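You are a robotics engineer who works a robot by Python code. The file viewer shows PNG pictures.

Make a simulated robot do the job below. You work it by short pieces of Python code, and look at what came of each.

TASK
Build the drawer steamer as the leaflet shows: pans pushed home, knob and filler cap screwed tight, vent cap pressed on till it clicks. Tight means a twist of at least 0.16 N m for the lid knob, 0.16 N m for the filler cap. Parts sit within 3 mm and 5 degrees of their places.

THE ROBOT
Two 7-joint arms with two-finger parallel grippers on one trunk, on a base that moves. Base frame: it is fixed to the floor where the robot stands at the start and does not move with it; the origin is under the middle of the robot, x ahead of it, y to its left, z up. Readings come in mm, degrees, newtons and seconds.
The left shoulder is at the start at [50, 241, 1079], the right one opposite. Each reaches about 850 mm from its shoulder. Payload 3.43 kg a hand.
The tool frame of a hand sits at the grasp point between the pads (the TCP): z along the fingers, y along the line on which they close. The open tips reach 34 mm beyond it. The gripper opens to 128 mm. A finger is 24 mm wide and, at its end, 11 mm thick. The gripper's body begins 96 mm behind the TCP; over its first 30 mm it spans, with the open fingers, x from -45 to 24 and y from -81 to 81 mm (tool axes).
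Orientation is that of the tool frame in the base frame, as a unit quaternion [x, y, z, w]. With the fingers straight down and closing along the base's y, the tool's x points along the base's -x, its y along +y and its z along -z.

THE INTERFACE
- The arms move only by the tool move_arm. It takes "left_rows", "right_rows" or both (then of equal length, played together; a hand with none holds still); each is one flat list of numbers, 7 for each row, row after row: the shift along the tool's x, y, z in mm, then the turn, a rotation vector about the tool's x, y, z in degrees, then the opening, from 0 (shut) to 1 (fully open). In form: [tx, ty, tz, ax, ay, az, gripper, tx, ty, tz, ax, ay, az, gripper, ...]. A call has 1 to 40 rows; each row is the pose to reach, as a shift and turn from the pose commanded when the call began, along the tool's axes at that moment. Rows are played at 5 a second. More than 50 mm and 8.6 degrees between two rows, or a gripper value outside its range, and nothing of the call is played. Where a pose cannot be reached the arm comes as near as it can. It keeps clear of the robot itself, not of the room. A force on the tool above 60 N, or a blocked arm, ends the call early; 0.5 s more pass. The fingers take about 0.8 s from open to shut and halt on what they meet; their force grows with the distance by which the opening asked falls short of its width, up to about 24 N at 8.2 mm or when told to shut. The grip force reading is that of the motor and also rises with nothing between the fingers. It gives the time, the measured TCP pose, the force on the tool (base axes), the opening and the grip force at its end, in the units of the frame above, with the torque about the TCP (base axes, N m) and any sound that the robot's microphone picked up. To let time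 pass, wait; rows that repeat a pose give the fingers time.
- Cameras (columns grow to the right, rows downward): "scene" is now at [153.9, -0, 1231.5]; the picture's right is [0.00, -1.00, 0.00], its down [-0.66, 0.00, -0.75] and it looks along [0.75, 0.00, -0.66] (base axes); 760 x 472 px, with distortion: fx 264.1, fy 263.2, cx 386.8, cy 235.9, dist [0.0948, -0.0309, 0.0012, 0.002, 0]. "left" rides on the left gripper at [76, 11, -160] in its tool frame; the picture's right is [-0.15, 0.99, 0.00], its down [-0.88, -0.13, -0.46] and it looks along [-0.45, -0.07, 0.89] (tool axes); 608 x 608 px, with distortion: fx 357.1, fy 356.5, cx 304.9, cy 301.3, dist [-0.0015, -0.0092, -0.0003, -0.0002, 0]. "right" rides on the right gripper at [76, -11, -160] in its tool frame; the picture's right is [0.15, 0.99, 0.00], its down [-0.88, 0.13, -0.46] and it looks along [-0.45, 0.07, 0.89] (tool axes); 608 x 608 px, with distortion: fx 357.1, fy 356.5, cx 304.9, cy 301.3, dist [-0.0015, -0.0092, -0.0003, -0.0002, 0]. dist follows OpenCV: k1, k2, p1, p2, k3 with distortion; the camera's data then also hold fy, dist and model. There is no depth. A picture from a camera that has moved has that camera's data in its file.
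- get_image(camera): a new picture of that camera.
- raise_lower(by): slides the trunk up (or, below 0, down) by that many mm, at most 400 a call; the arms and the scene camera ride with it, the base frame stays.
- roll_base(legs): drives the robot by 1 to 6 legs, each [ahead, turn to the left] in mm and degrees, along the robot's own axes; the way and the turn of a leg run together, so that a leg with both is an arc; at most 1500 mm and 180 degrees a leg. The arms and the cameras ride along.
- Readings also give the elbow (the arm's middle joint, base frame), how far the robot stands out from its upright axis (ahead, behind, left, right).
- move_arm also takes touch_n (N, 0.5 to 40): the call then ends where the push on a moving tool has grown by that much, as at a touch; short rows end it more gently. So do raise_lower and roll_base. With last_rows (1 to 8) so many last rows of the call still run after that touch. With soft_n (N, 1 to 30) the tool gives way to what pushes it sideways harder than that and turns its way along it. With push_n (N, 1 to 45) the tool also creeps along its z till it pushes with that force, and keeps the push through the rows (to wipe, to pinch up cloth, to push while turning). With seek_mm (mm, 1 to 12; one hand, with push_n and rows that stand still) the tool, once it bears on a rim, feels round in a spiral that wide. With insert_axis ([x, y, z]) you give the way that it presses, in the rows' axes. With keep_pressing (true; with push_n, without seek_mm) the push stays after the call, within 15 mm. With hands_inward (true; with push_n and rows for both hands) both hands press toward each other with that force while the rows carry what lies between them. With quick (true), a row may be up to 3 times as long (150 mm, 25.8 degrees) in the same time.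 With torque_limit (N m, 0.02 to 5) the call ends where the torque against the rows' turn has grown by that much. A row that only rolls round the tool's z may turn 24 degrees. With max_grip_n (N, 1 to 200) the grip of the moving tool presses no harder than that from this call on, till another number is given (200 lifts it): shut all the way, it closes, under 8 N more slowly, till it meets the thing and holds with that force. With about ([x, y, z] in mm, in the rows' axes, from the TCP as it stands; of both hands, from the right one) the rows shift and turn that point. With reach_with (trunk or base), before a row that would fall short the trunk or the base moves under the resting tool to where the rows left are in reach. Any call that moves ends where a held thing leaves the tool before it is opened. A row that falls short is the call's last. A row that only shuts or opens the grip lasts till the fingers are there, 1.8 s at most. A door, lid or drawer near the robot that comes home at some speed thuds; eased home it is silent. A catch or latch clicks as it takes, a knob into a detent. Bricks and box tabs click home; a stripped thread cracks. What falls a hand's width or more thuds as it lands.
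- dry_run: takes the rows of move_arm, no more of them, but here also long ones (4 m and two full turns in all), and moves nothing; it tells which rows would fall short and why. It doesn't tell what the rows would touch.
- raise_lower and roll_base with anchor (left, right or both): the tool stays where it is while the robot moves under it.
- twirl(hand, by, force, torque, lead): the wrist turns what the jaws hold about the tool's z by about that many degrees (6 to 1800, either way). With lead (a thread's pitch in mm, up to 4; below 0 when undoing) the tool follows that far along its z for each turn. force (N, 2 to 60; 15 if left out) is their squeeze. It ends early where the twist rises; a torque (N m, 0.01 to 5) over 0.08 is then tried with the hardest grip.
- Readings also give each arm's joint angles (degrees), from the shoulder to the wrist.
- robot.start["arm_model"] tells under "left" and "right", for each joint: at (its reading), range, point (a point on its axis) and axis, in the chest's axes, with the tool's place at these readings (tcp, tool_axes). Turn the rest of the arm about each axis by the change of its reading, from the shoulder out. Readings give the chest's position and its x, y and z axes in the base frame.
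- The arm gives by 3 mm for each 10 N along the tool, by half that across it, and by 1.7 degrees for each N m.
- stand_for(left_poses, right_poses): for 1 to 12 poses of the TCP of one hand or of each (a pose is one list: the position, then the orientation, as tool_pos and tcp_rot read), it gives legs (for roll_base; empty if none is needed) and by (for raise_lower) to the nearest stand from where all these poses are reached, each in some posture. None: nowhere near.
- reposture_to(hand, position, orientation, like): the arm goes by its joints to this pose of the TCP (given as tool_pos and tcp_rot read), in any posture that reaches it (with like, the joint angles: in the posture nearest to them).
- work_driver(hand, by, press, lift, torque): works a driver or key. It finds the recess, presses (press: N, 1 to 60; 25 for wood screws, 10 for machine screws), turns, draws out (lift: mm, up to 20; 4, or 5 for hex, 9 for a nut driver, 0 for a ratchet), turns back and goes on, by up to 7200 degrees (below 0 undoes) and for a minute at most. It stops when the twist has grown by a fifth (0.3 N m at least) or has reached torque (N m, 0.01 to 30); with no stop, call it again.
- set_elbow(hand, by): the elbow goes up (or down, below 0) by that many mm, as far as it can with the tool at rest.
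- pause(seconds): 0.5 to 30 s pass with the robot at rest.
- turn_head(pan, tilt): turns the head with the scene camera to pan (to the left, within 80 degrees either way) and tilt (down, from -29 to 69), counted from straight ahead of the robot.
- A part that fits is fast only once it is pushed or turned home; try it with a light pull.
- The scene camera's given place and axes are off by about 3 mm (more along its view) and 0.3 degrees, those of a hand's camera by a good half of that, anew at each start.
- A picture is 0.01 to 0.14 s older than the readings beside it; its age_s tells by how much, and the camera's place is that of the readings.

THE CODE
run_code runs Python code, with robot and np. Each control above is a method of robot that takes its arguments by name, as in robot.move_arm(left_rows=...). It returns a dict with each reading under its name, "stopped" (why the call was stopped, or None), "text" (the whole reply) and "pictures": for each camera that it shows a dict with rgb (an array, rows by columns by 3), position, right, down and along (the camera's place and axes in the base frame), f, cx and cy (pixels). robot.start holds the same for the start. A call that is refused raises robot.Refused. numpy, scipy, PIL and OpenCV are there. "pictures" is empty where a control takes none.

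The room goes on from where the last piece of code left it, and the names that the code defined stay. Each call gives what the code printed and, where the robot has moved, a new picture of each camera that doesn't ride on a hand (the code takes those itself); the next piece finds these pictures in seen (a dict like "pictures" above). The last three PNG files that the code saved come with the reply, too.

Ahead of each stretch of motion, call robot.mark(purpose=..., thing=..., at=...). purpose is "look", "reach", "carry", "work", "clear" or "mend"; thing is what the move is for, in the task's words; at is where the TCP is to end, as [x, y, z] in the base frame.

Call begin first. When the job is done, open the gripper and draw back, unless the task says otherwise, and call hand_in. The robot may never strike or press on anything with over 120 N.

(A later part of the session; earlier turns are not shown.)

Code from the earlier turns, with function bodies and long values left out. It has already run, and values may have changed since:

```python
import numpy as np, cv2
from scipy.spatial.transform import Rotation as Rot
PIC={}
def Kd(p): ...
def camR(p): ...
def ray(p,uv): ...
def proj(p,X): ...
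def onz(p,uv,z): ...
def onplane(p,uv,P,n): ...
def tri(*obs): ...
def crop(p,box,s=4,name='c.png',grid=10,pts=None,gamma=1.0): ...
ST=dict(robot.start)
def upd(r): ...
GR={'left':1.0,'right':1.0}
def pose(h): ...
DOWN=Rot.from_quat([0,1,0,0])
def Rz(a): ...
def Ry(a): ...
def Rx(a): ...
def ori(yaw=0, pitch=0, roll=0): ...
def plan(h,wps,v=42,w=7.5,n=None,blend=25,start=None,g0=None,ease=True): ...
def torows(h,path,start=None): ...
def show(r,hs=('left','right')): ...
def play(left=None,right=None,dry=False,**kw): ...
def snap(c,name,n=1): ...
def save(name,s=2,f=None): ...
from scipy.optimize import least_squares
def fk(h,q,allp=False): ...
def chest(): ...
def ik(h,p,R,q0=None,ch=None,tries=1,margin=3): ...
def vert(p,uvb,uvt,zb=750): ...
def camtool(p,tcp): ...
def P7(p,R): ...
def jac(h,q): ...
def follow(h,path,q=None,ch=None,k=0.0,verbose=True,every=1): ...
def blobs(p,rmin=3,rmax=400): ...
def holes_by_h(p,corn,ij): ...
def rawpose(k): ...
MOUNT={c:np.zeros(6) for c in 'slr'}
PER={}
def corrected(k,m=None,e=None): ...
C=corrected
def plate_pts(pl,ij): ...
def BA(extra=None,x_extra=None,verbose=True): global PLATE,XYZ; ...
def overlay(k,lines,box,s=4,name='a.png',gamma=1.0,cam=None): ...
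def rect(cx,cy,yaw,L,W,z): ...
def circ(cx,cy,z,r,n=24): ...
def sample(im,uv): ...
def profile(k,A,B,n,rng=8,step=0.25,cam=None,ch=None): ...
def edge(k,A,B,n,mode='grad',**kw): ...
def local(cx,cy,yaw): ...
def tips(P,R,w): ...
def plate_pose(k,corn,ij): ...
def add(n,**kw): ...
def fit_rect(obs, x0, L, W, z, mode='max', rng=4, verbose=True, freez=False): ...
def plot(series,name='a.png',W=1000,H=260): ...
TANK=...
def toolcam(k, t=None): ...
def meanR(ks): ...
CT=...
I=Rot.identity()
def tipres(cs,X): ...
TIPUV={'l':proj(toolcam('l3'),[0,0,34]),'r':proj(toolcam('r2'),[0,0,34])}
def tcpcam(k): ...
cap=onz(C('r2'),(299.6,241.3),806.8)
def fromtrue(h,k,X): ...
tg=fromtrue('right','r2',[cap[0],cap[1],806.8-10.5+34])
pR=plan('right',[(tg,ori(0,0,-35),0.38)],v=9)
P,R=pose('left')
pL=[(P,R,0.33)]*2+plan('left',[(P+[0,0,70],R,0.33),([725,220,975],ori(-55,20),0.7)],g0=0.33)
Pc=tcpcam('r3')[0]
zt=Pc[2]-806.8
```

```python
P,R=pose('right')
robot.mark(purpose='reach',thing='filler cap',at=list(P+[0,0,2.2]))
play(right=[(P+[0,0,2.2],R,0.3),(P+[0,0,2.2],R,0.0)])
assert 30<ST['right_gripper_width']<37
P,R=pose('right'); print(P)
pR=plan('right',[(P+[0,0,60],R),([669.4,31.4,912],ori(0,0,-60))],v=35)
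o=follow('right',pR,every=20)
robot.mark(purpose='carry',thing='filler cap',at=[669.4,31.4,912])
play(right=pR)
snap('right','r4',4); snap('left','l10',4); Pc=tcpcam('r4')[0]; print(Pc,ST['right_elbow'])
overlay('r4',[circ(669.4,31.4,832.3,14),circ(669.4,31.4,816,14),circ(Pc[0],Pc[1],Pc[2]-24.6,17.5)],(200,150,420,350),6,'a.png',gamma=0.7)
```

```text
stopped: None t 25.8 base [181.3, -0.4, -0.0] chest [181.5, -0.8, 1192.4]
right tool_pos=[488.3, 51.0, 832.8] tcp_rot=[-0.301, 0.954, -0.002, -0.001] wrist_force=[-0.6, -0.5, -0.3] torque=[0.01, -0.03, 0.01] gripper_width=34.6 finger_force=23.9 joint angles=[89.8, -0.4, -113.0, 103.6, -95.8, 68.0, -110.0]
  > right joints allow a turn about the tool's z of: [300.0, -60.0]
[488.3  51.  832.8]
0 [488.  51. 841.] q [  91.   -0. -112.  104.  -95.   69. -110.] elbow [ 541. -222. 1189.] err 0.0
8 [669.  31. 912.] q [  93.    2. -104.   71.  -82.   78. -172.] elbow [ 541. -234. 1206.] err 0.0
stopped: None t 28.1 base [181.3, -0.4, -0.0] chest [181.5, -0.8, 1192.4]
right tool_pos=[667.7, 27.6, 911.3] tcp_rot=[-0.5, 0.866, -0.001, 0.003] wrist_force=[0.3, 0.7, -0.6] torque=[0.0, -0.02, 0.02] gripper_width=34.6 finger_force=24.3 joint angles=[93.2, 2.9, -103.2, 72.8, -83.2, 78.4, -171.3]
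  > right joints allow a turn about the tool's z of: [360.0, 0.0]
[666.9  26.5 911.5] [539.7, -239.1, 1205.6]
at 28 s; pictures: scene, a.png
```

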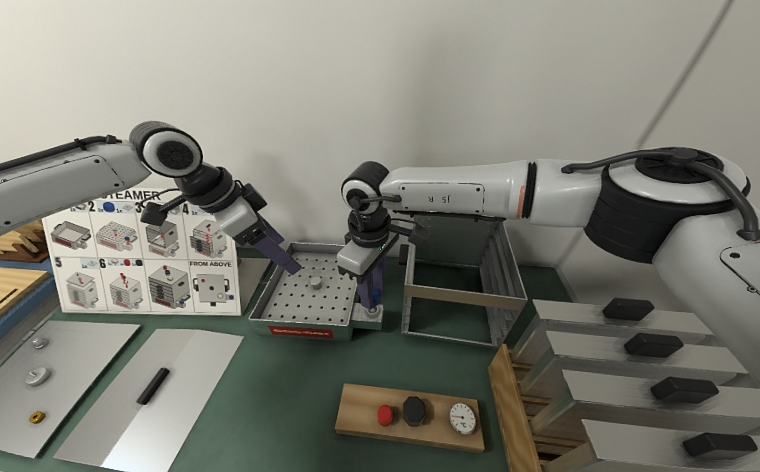

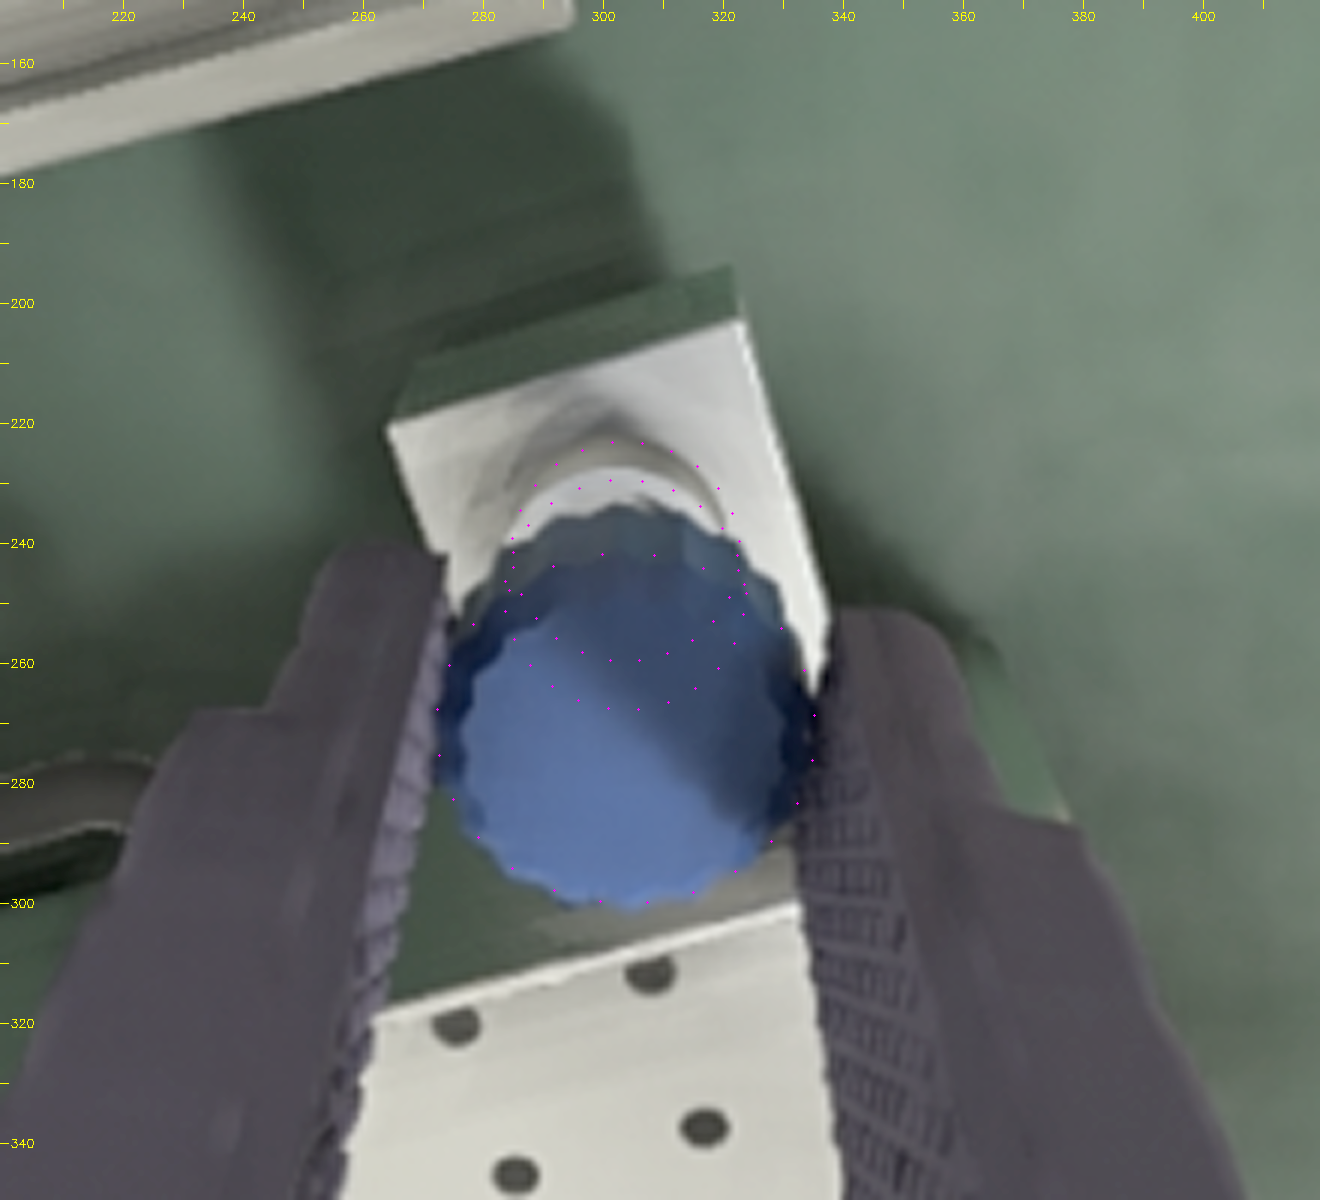

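```python
def fit_circ(obs,c,z,r,mode='grad',rng=3,fixr=True,fixz=True,verbose=True,ch=None):
    # obs: list of (pic or cam, a0, a1) angles in degrees about +z of that frame
    meas=[]
    for k,a0,a1 in obs:
        p=C(k) if isinstance(k,str) else k
        for a in np.radians(np.arange(a0,a1+1,10)):
            n=np.array([np.cos(a),np.sin(a),0]); t=np.array([-n[1],n[0],0]); M=np.array([c[0],c[1],z])+r*n
            d=edge(None,M-t*r*.06,M+t*r*.06,n,mode,rng=rng,cam=p,step=0.15,ch=ch); meas.append((p['position'],M+d*n))
    def f(x): return np.r_[[np.linalg.norm((o+(M-o)*(x[2]-o[2])/(M[2]-o[2]))[:2]-x[:2])-x[3] for o,M in meas],(x[2]-z)*(30 if fixz else .05),(x[3]-r)*(30 if fixr else .05)]
    s=least_squares(f,[c[0],c[1],z,r],loss='soft_l1',f_scale=0.2)
    if verbose: print('circ',s.x.round(2).tolist(),'res',np.median(np.abs(s.fun[:-2])).round(2),np.abs(s.fun[:-2]).max().round(2))
    return s.x
fit_circ([('l2',-60,100),('l2',200,290)],(669.4,31.4),832.3,14,fixr=False,mode='dn',rng=2)
fit_circ([('l6',-80,80),('l6',190,280)],(669.4,31.4),832.3,14,fixr=False,mode='dn',rng=2)
nk=fit_circ([('r4',190,300)],(669.2,29.8),832.3,14,mode='dn',rng=2.5)
cp=fit_circ([(toolcam('r4'),110,250)],(0,0),24.6,17,rng=2.5,fixr=False)
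overlay('r4',[circ(*nk[:4])],(260,200,350,290),10,'a.png',gamma=0.7)
```

```text
circ [669.62, 31.58, 832.3, 13.51] res 0.16 0.67
circ [670.87, 30.08, 832.3, 13.59] res 0.06 0.23
circ [669.91, 29.86, 832.3, 14.0] res 0.06 0.13
circ [-0.2, 0.3, 24.6, 17.36] res 0.41 2.05
at 28 s; pictures: a.png
```

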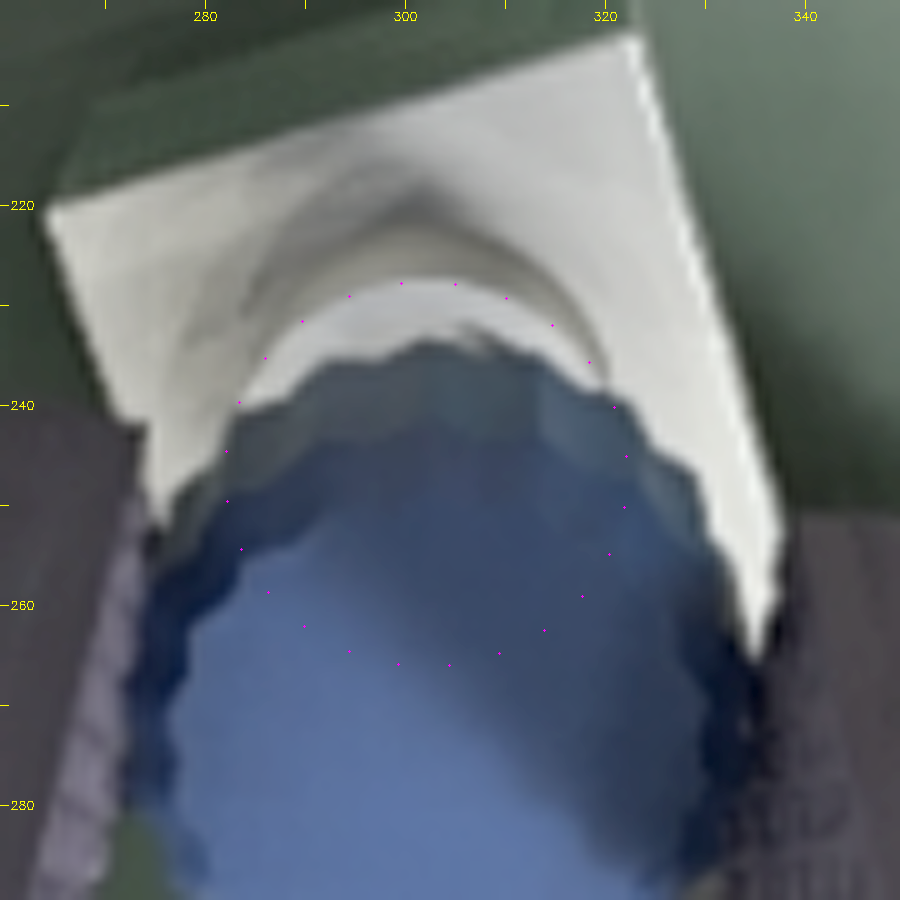

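```python
P,R=pose('right'); d=np.array([2.7,2.9,0]); R2=ori(0,0,-57)
path=[(P+d*f+[0,0,-z],R2,0.0) for f,z in((.6,6),(1,14),(1,22),(1,28),(1,32),(1,35),(1,38),(1,41),(1,44),(1,47),(1,50),(1,53))]
robot.mark(purpose='carry',thing='filler cap',at=[669.6,30,865])
play(right=path,touch_n=3)
snap('right','r5',4); snap('left','l11',4); Pc=tcpcam('r5')[0]; print(Pc)
crop('r5',(230,190,390,330),7,'a.png',gamma=0.7)
crop('l11',(110,220,230,330),8,'b.png',gamma=0.7)
```

```text
stopped: stopped in row 9 (right hand): the force on the tool changed by as much as was asked; the commanded pose now lies on the row's line, as far along as the tool got t 30.6 base [181.3, -0.4, -0.0] chest [181.4, -0.9, 1192.4]
right tool_pos=[671.5, 32.3, 874.2] tcp_rot=[-0.479, 0.878, 0.002, -0.002] wrist_force=[-0.9, 0.2, -0.3] torque=[0.01, -0.01, 0.04] gripper_width=34.6 finger_force=23.8 joint angles=[89.1, 0.8, -105.0, 68.4, -84.9, 75.8, -170.4]
  > right joints allow a turn about the tool's z of: [360.0, 0.0]
  > stopped in row 9 (right hand): the force on the tool changed by as much as was asked; the commanded pose now lies on the row's line, as far along as the tool got
[671.1  32.2 873.9]
at 31 s; pictures: scene, a.png, b.png
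```

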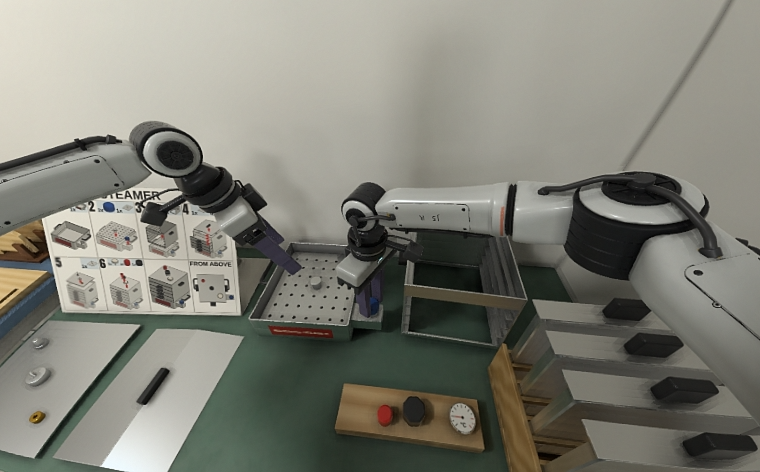

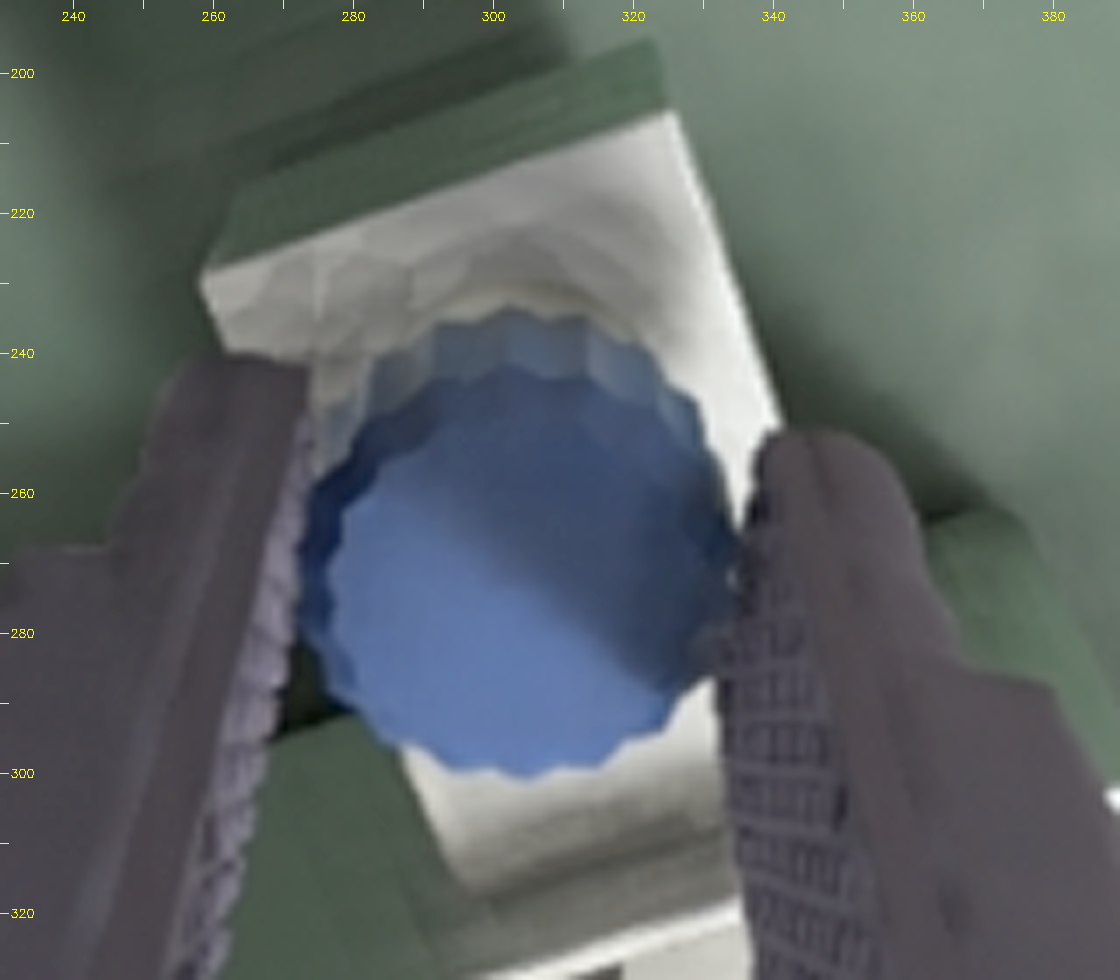

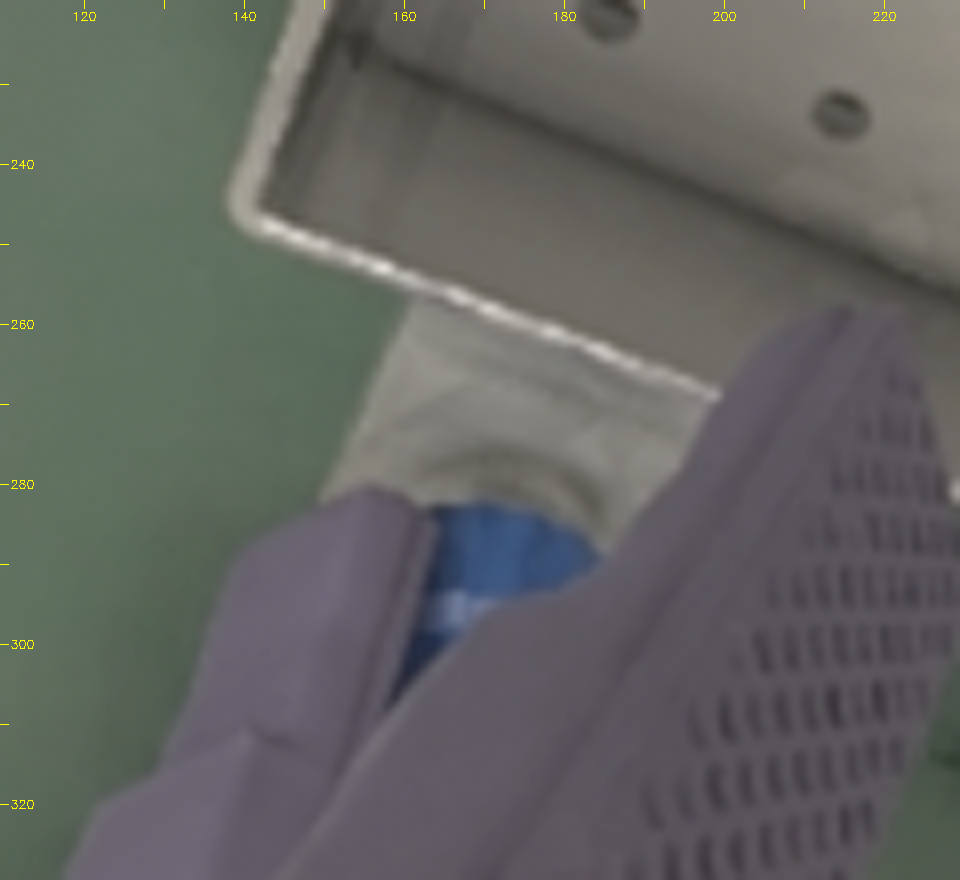

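```python
print(tri((C('r4'),(323.3,202.5)),(C('l2'),(124.5,250.3)),(C('s4'),(381,320.5))))
for k,A,B in(('r4',(323.3,202.5),(264,220.5)),('r5',(326,205.5),(258.3,228.7))): print(k,onz(C(k),A,816),onz(C(k),B,816))
CMD={'right':(np.array([671.9,32.7,874.0]),ori(0,0,-57)),'left':(np.array([724.3,220.2,975.]),ori(-55,20))}
def meas(h): return np.array(ST[h+'_tool_pos'],float), Rot.from_quat(ST[h+'_tcp_rot'])
def pose(h): return CMD[h][0].copy(),CMD[h][1]
NS=[0]
def snap(c,name=None,n=3):
    ps=[robot.get_image(camera=c)['pictures'][c] for i in range(n)]
    p=dict(ps[-1]); p['rgb']=np.mean([q['rgb'] for q in ps],0).round().astype(np.uint8)
    if c!='scene': p['tcp']=meas(c)
    name=name or c[0]+'_'; PIC[name]=p; PER.pop(name,None); return p
def best(h):
    snap(h,n=1); P,R=tcpcam(h[0]+'_'); m=meas(h); return 0.7*P+0.3*m[0],Rot.concatenate([R,m[1]]).mean()
import re
def play(left=None,right=None,dry=False,**kw):
    a={}; paths={}
    n=max(len(left or []),len(right or []))
    for h,p in(('left',left),('right',right)):
        if p: paths[h]=p+[p[-1]]*(n-len(p)); a[h+'_rows']=torows(h,paths[h])
    if dry:
        r=robot.dry_run(**a); print(n,'rows:',r['text']); return r
    r=upd(robot.move_arm(**a,**kw))
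    for h,p in paths.items():
        GR[h]=p[-1][2]; B=best(h)
        if r['stopped'] or any(k in kw for k in('push_n','soft_n','about','reach_with')) or 'short' in r['text']:
            m=re.search(r'row (\d+)',r['stopped'] or '')
            if m and 'row\'s line' in r['text'] and not any(k in kw for k in('push_n','soft_n','about')):
                i=int(m.group(1))-1; A=p[i-1][0] if i>0 else CMD[h][0]; D=p[i][0]-A; L=np.linalg.norm(D)
                CMD[h]=((A+D/L*((B[0]-A)@D/L)) if L>0.5 else B[0], B[1] if (p[i][1].inv()*B[1]).magnitude()>0.012 else p[i][1]); GR[h]=p[i][2]
            else: CMD[h]=B
        else: CMD[h]=(np.array(p[-1][0],float),p[-1][1])
        print(h,'cmd',CMD[h][0],'best',B[0],'rot err',(B[1]*CMD[h][1].inv()).as_rotvec(degrees=True).round(2).tolist(),'elbow',ST[h+'_elbow'])
    show(r,list(paths)); return r
```

```text
(array([646.7,  10.6, 816.8]), [1.2, 0.8, 0.4])
r4 [646.    9.9 816. ] [690.    6.1 816. ]
r5 [646.5  11.1 816. ] [690.1   6.8 816. ]
at 31 s; pictures: none, as the robot has not moved
```

```python
P,R=pose('right'); d=np.array([-1.5,-2.1,0])
path=[(P+d*f+[0,0,-z],R,0.0) for f,z in((.6,-.5),(1,-.5),(1,1),(1,3.5),(1,6),(1,8.5),(1,11),(1,13.5))]
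play(right=path,touch_n=4)
snap('right','r6'); print(tcpcam('r6')[0])
crop('r6',(230,190,390,330),7,'a.png',gamma=0.7)
```

```text
right cmd [670.4  30.6 868.2] best [669.3  30.4 868.2] rot err [0.1, 0.21, 0.18] elbow [543.6, -231.4, 1178.5]
stopped: stopped in row 7 (right hand): the force on the tool changed by as much as was asked; the commanded pose now lies on the row's line, as far along as the tool got t 32.5 base [181.3, -0.4, -0.0] chest [181.4, -0.8, 1192.4]
right tool_pos=[669.7, 31.8, 868.5] tcp_rot=[-0.479, 0.878, 0.002, -0.002] wrist_force=[0.0, 0.6, 0.7] torque=[-0.01, -0.07, -0.03] gripper_width=34.6 finger_force=23.9 joint angles=[88.6, 1.1, -105.3, 68.9, -85.4, 75.3, -170.1]
  > right joints allow a turn about the tool's z of: [360.0, 0.0]
  > stopped in row 7 (right hand): the force on the tool changed by as much as was asked; the commanded pose now lies on the row's line, as far along as the tool got
[669.2  29.9 868.1]
at 33 s; pictures: scene, a.png
```

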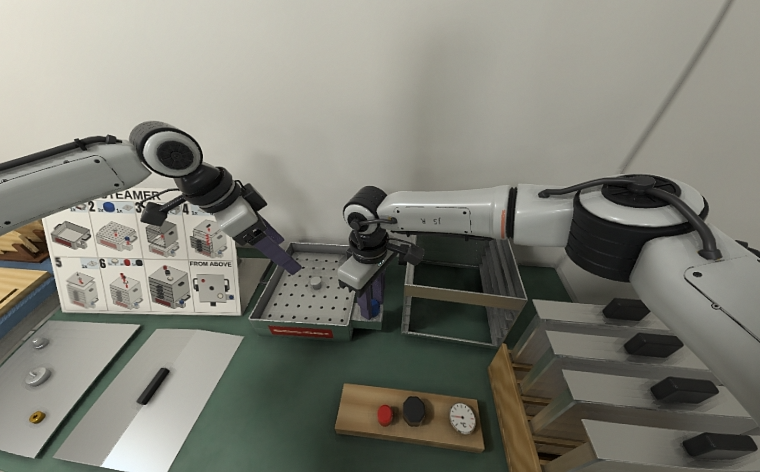

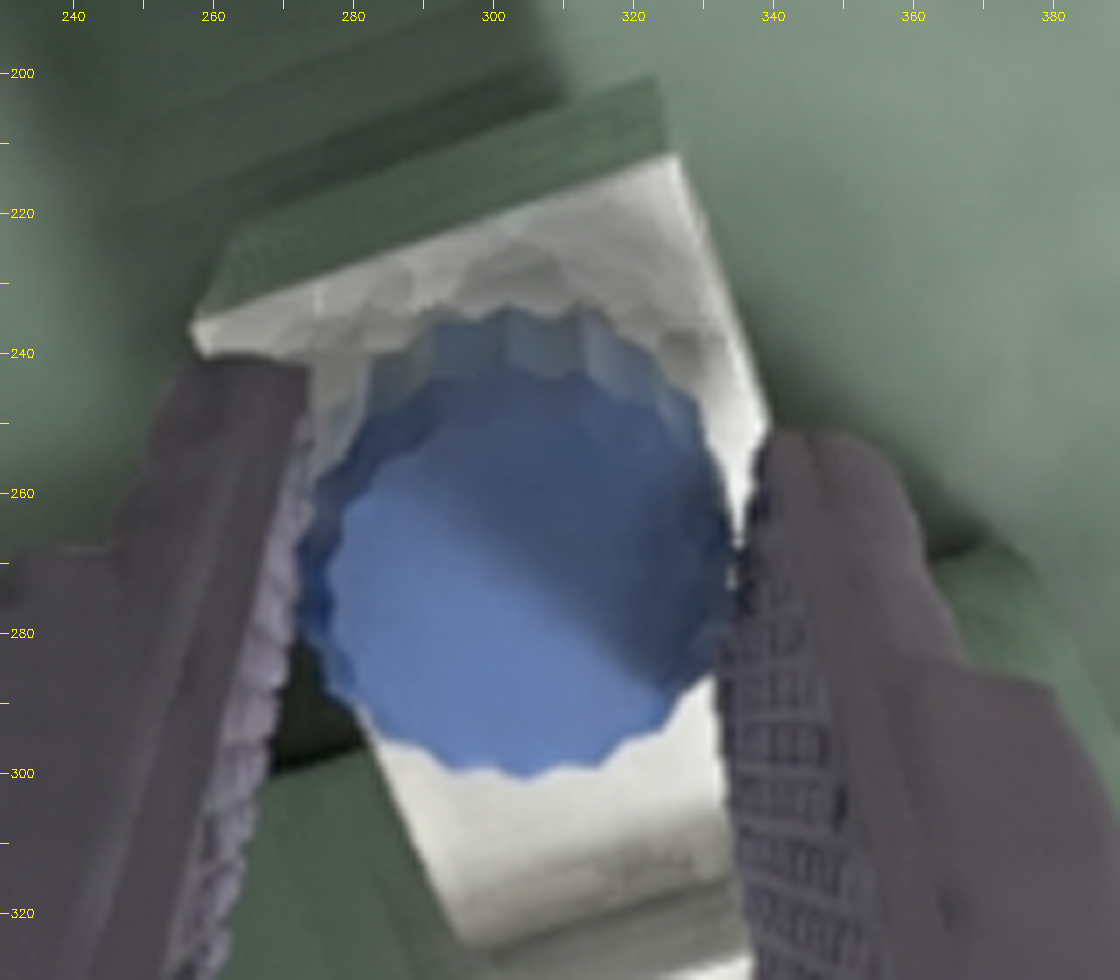

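```python
def rawmove(h,rows,**kw):
    r=upd(robot.move_arm(**{h+'_rows':[float(x) for row in rows for x in row]},**kw)); CMD[h]=best(h); GR[h]=rows[-1][6]
    print(h,'best',CMD[h][0],'roll',round((DOWN.inv()*CMD[h][1]).as_rotvec(degrees=True)[2],1)); show(r,[h]); return r
robot.mark(purpose='work',thing='filler cap',at=[669.5,30.3,864])
rawmove('right',[[0,0,0,0,0,a,0] for a in np.r_[6,np.arange(18,325,13)]],push_n=4,torque_limit=0.14)
snap('right','r7'); crop('r7',(150,100,460,400),3.5,'a.png',gamma=0.7,grid=20)
```

```text
right best [670.5  29.6 865.7] roll -100.0
stopped: None t 38.0 base [181.3, -0.4, -0.0] chest [181.4, -0.8, 1192.4]
right tool_pos=[671.0, 30.7, 865.3] tcp_rot=[0.766, -0.642, 0.0, -0.001] wrist_force=[1.0, 0.1, 2.7] torque=[-0.03, -0.24, 0.04] gripper_width=34.6 finger_force=24.2 joint angles=[92.4, -0.2, -111.9, 68.9, -79.3, 70.5, 146.7]
  > right joints allow a turn about the tool's z of: [40.0, -320.0]
at 38 s; pictures: scene, a.png
```

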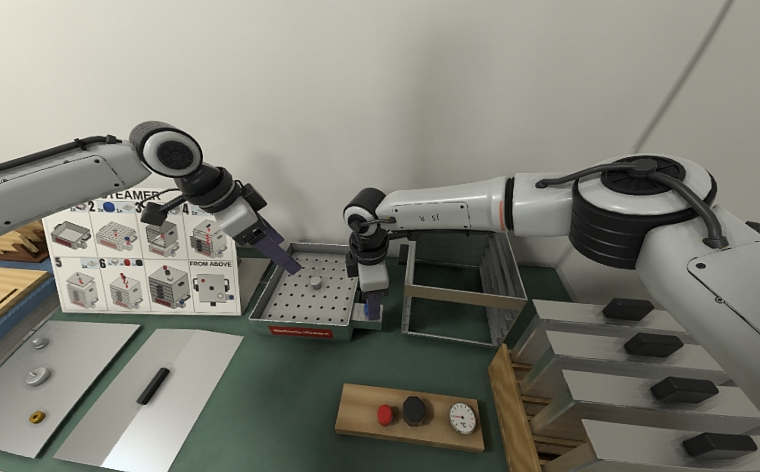

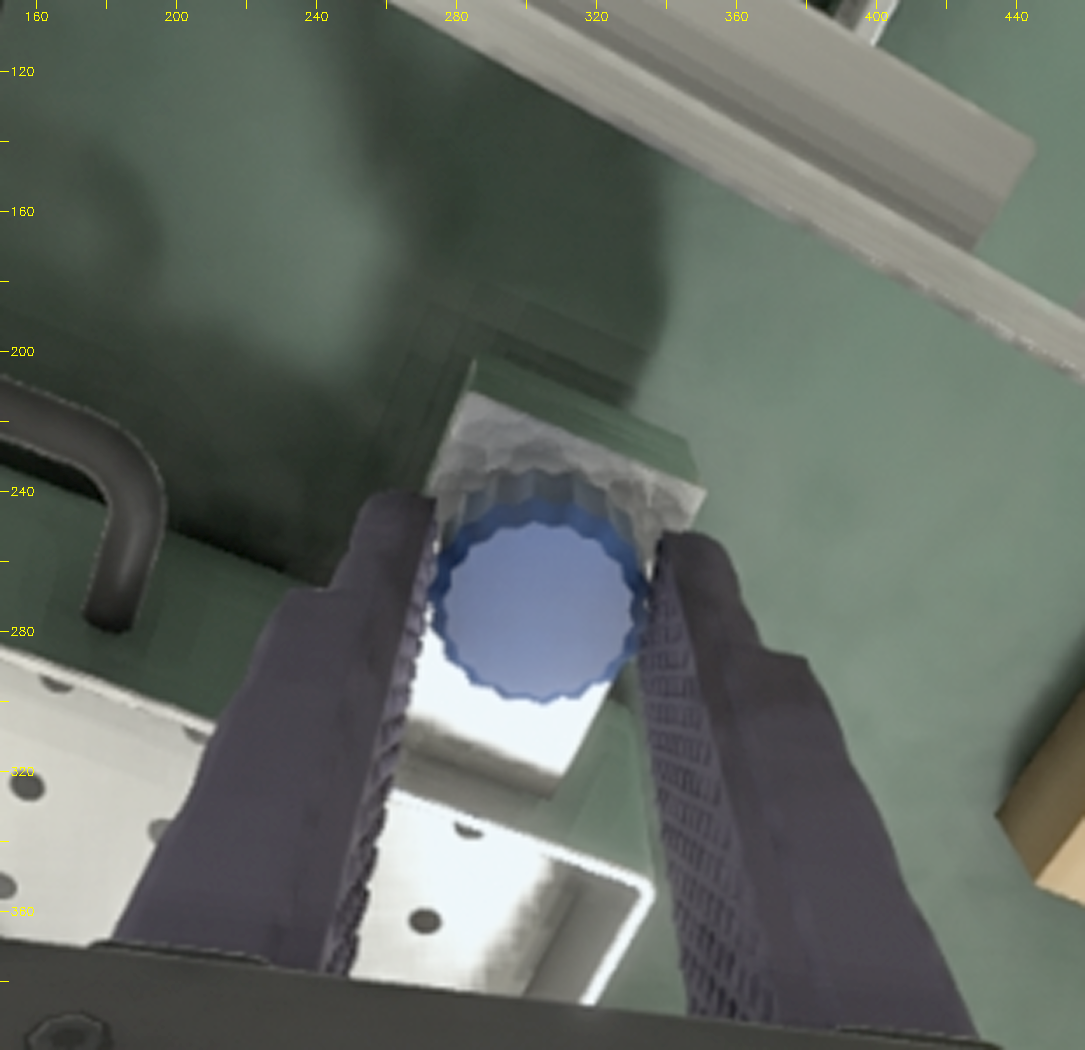

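```python
r=upd(robot.twirl(hand='right',by=720,force=20,torque=0.25,lead=3)); CMD['right']=best('right'); show(r,['right']); print(CMD['right'][0],(DOWN.inv()*CMD['right'][1]).as_rotvec(degrees=True),ST['right_elbow'])
snap('right','r8'); crop('r8',(100,50,500,400),3,'a.png',gamma=0.7,grid=20)
```

```text
stopped: the twist at the wrist rose to the torque asked for t 78.8 base [181.3, -0.4, -0.0] chest [181.5, -0.8, 1192.4]
right tool_pos=[670.9, 30.7, 862.2] tcp_rot=[0.867, 0.497, -0.002, -0.008] wrist_force=[-0.8, -0.6, 0.1] torque=[0.02, 0.03, 0.0] gripper_width=54.1 finger_force=0.1 joint angles=[85.6, 1.8, -101.7, 68.4, -88.9, 77.0, 7.0]
  > fingers rolled: 384.0
  > strokes: 5
  > stopped: the twist at the wrist rose to the torque asked for
[671.7  30.  862.9] [  0.3   1.1 120.3] [542.9, -233.0, 1162.3]
at 79 s; pictures: scene, a.png
```

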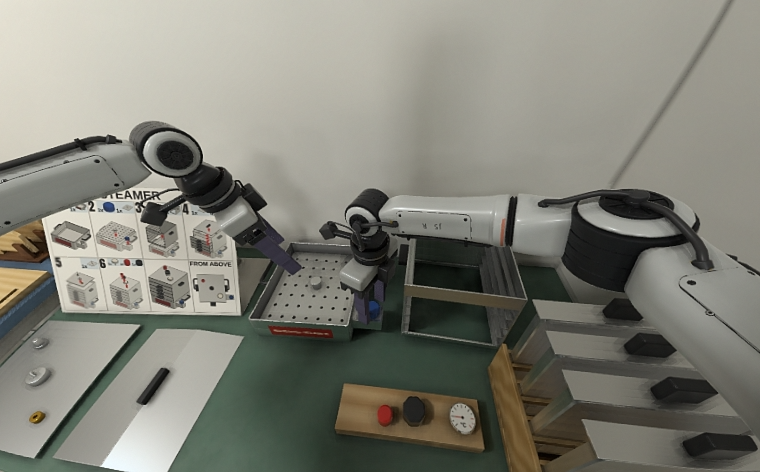

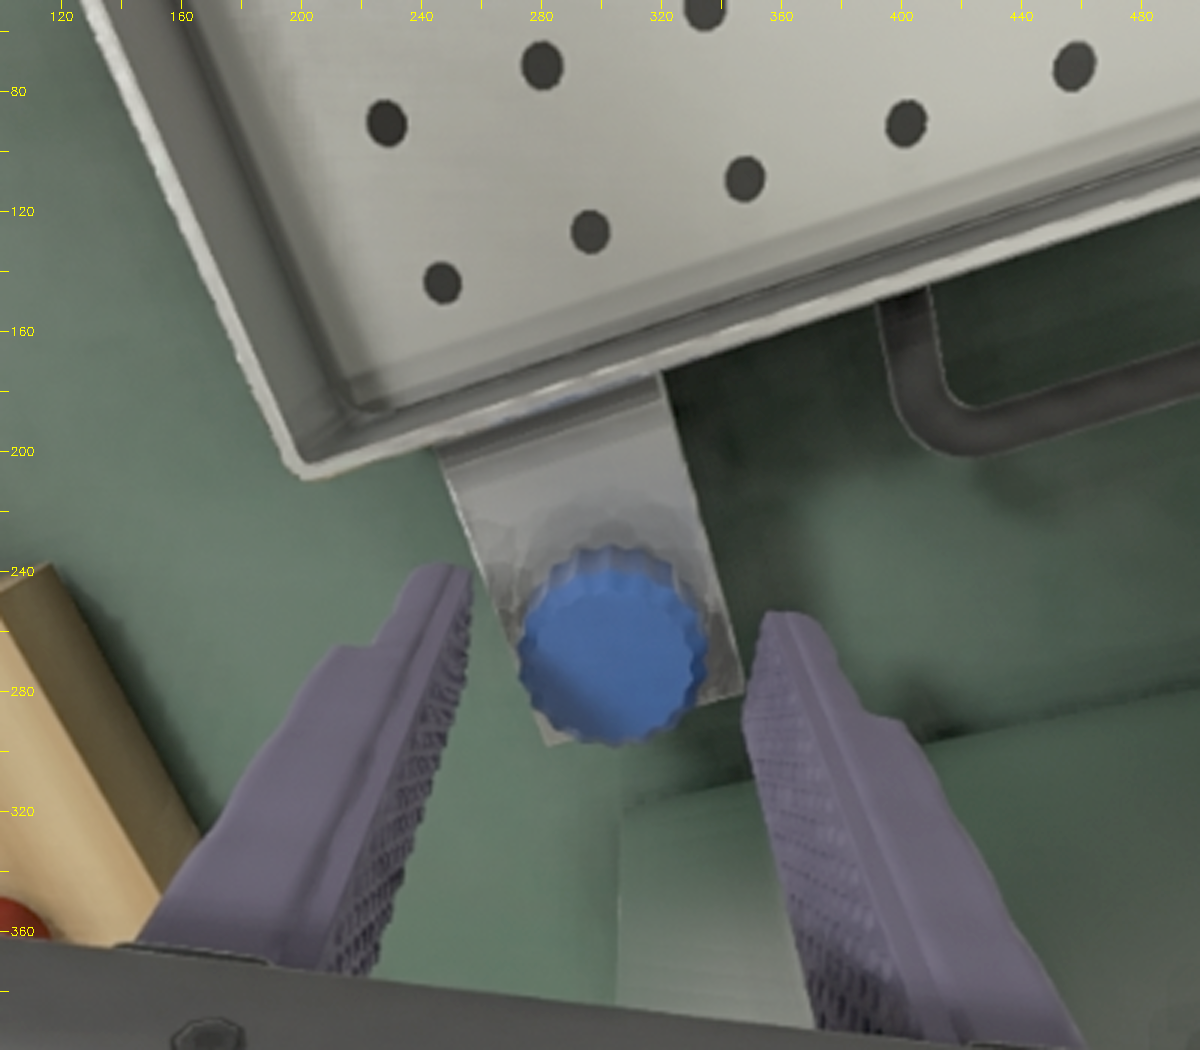

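```python
snap('scene','s6',6); snap('left','l12')
overlay('r8',[rect(*TANK[:3],245,215,830)],(0,0,608,400),2,'a.png')
CAB=fit_rect([('s4','F',-95,95),('s4','B',-95,95),('s4','L',-105,105),('s4','R',-105,105),('r1','F',-80,95),('r1','L',-105,105),('s1','F',-95,95),('s1','B',-95,95),('l2','F',75,100),('l2','L',-115,-90)],[750.5,-158.5,-8.3],242.5,212.5,951,freez=True)
overlay('r7',[rect(*CAB[:3],245,215,CAB[5])],(0,0,608,400),2.5,'b.png',gamma=0.8)
overlay('r4',[rect(*CAB[:3],245,215,CAB[5])],(0,0,608,400),2.5,'c.png',gamma=0.8)
```

```text
rect [750.67, -158.0, -7.99, 243.16, 212.7, 951.63] [('s4', 'F', -0.4), ('s4', 'F', -0.3), ('s4', 'B', 0.6), ('s4', 'B', -0.4), ('s4', 'L', -0.1), ('s4', 'L', 2.3), ('s4', 'R', 0.3), ('s4', 'R', -0.3), ('r1', 'F', 0.2), ('r1', 'F', 0.5), ('r1', 'L', -0.1), ('r1', 'L', -0.2), ('s1', 'F', -1.6), ('s1', 'F', -1.4), ('s1', 'B', 1.1), ('s1', 'B', -1.5), ('l2', 'F', 1.5), ('l2', 'F', 0.7), ('l2', 'L', 0.0), ('l2', 'L', -0.2)]
at 79 s; pictures: a.png, b.png, c.png
```

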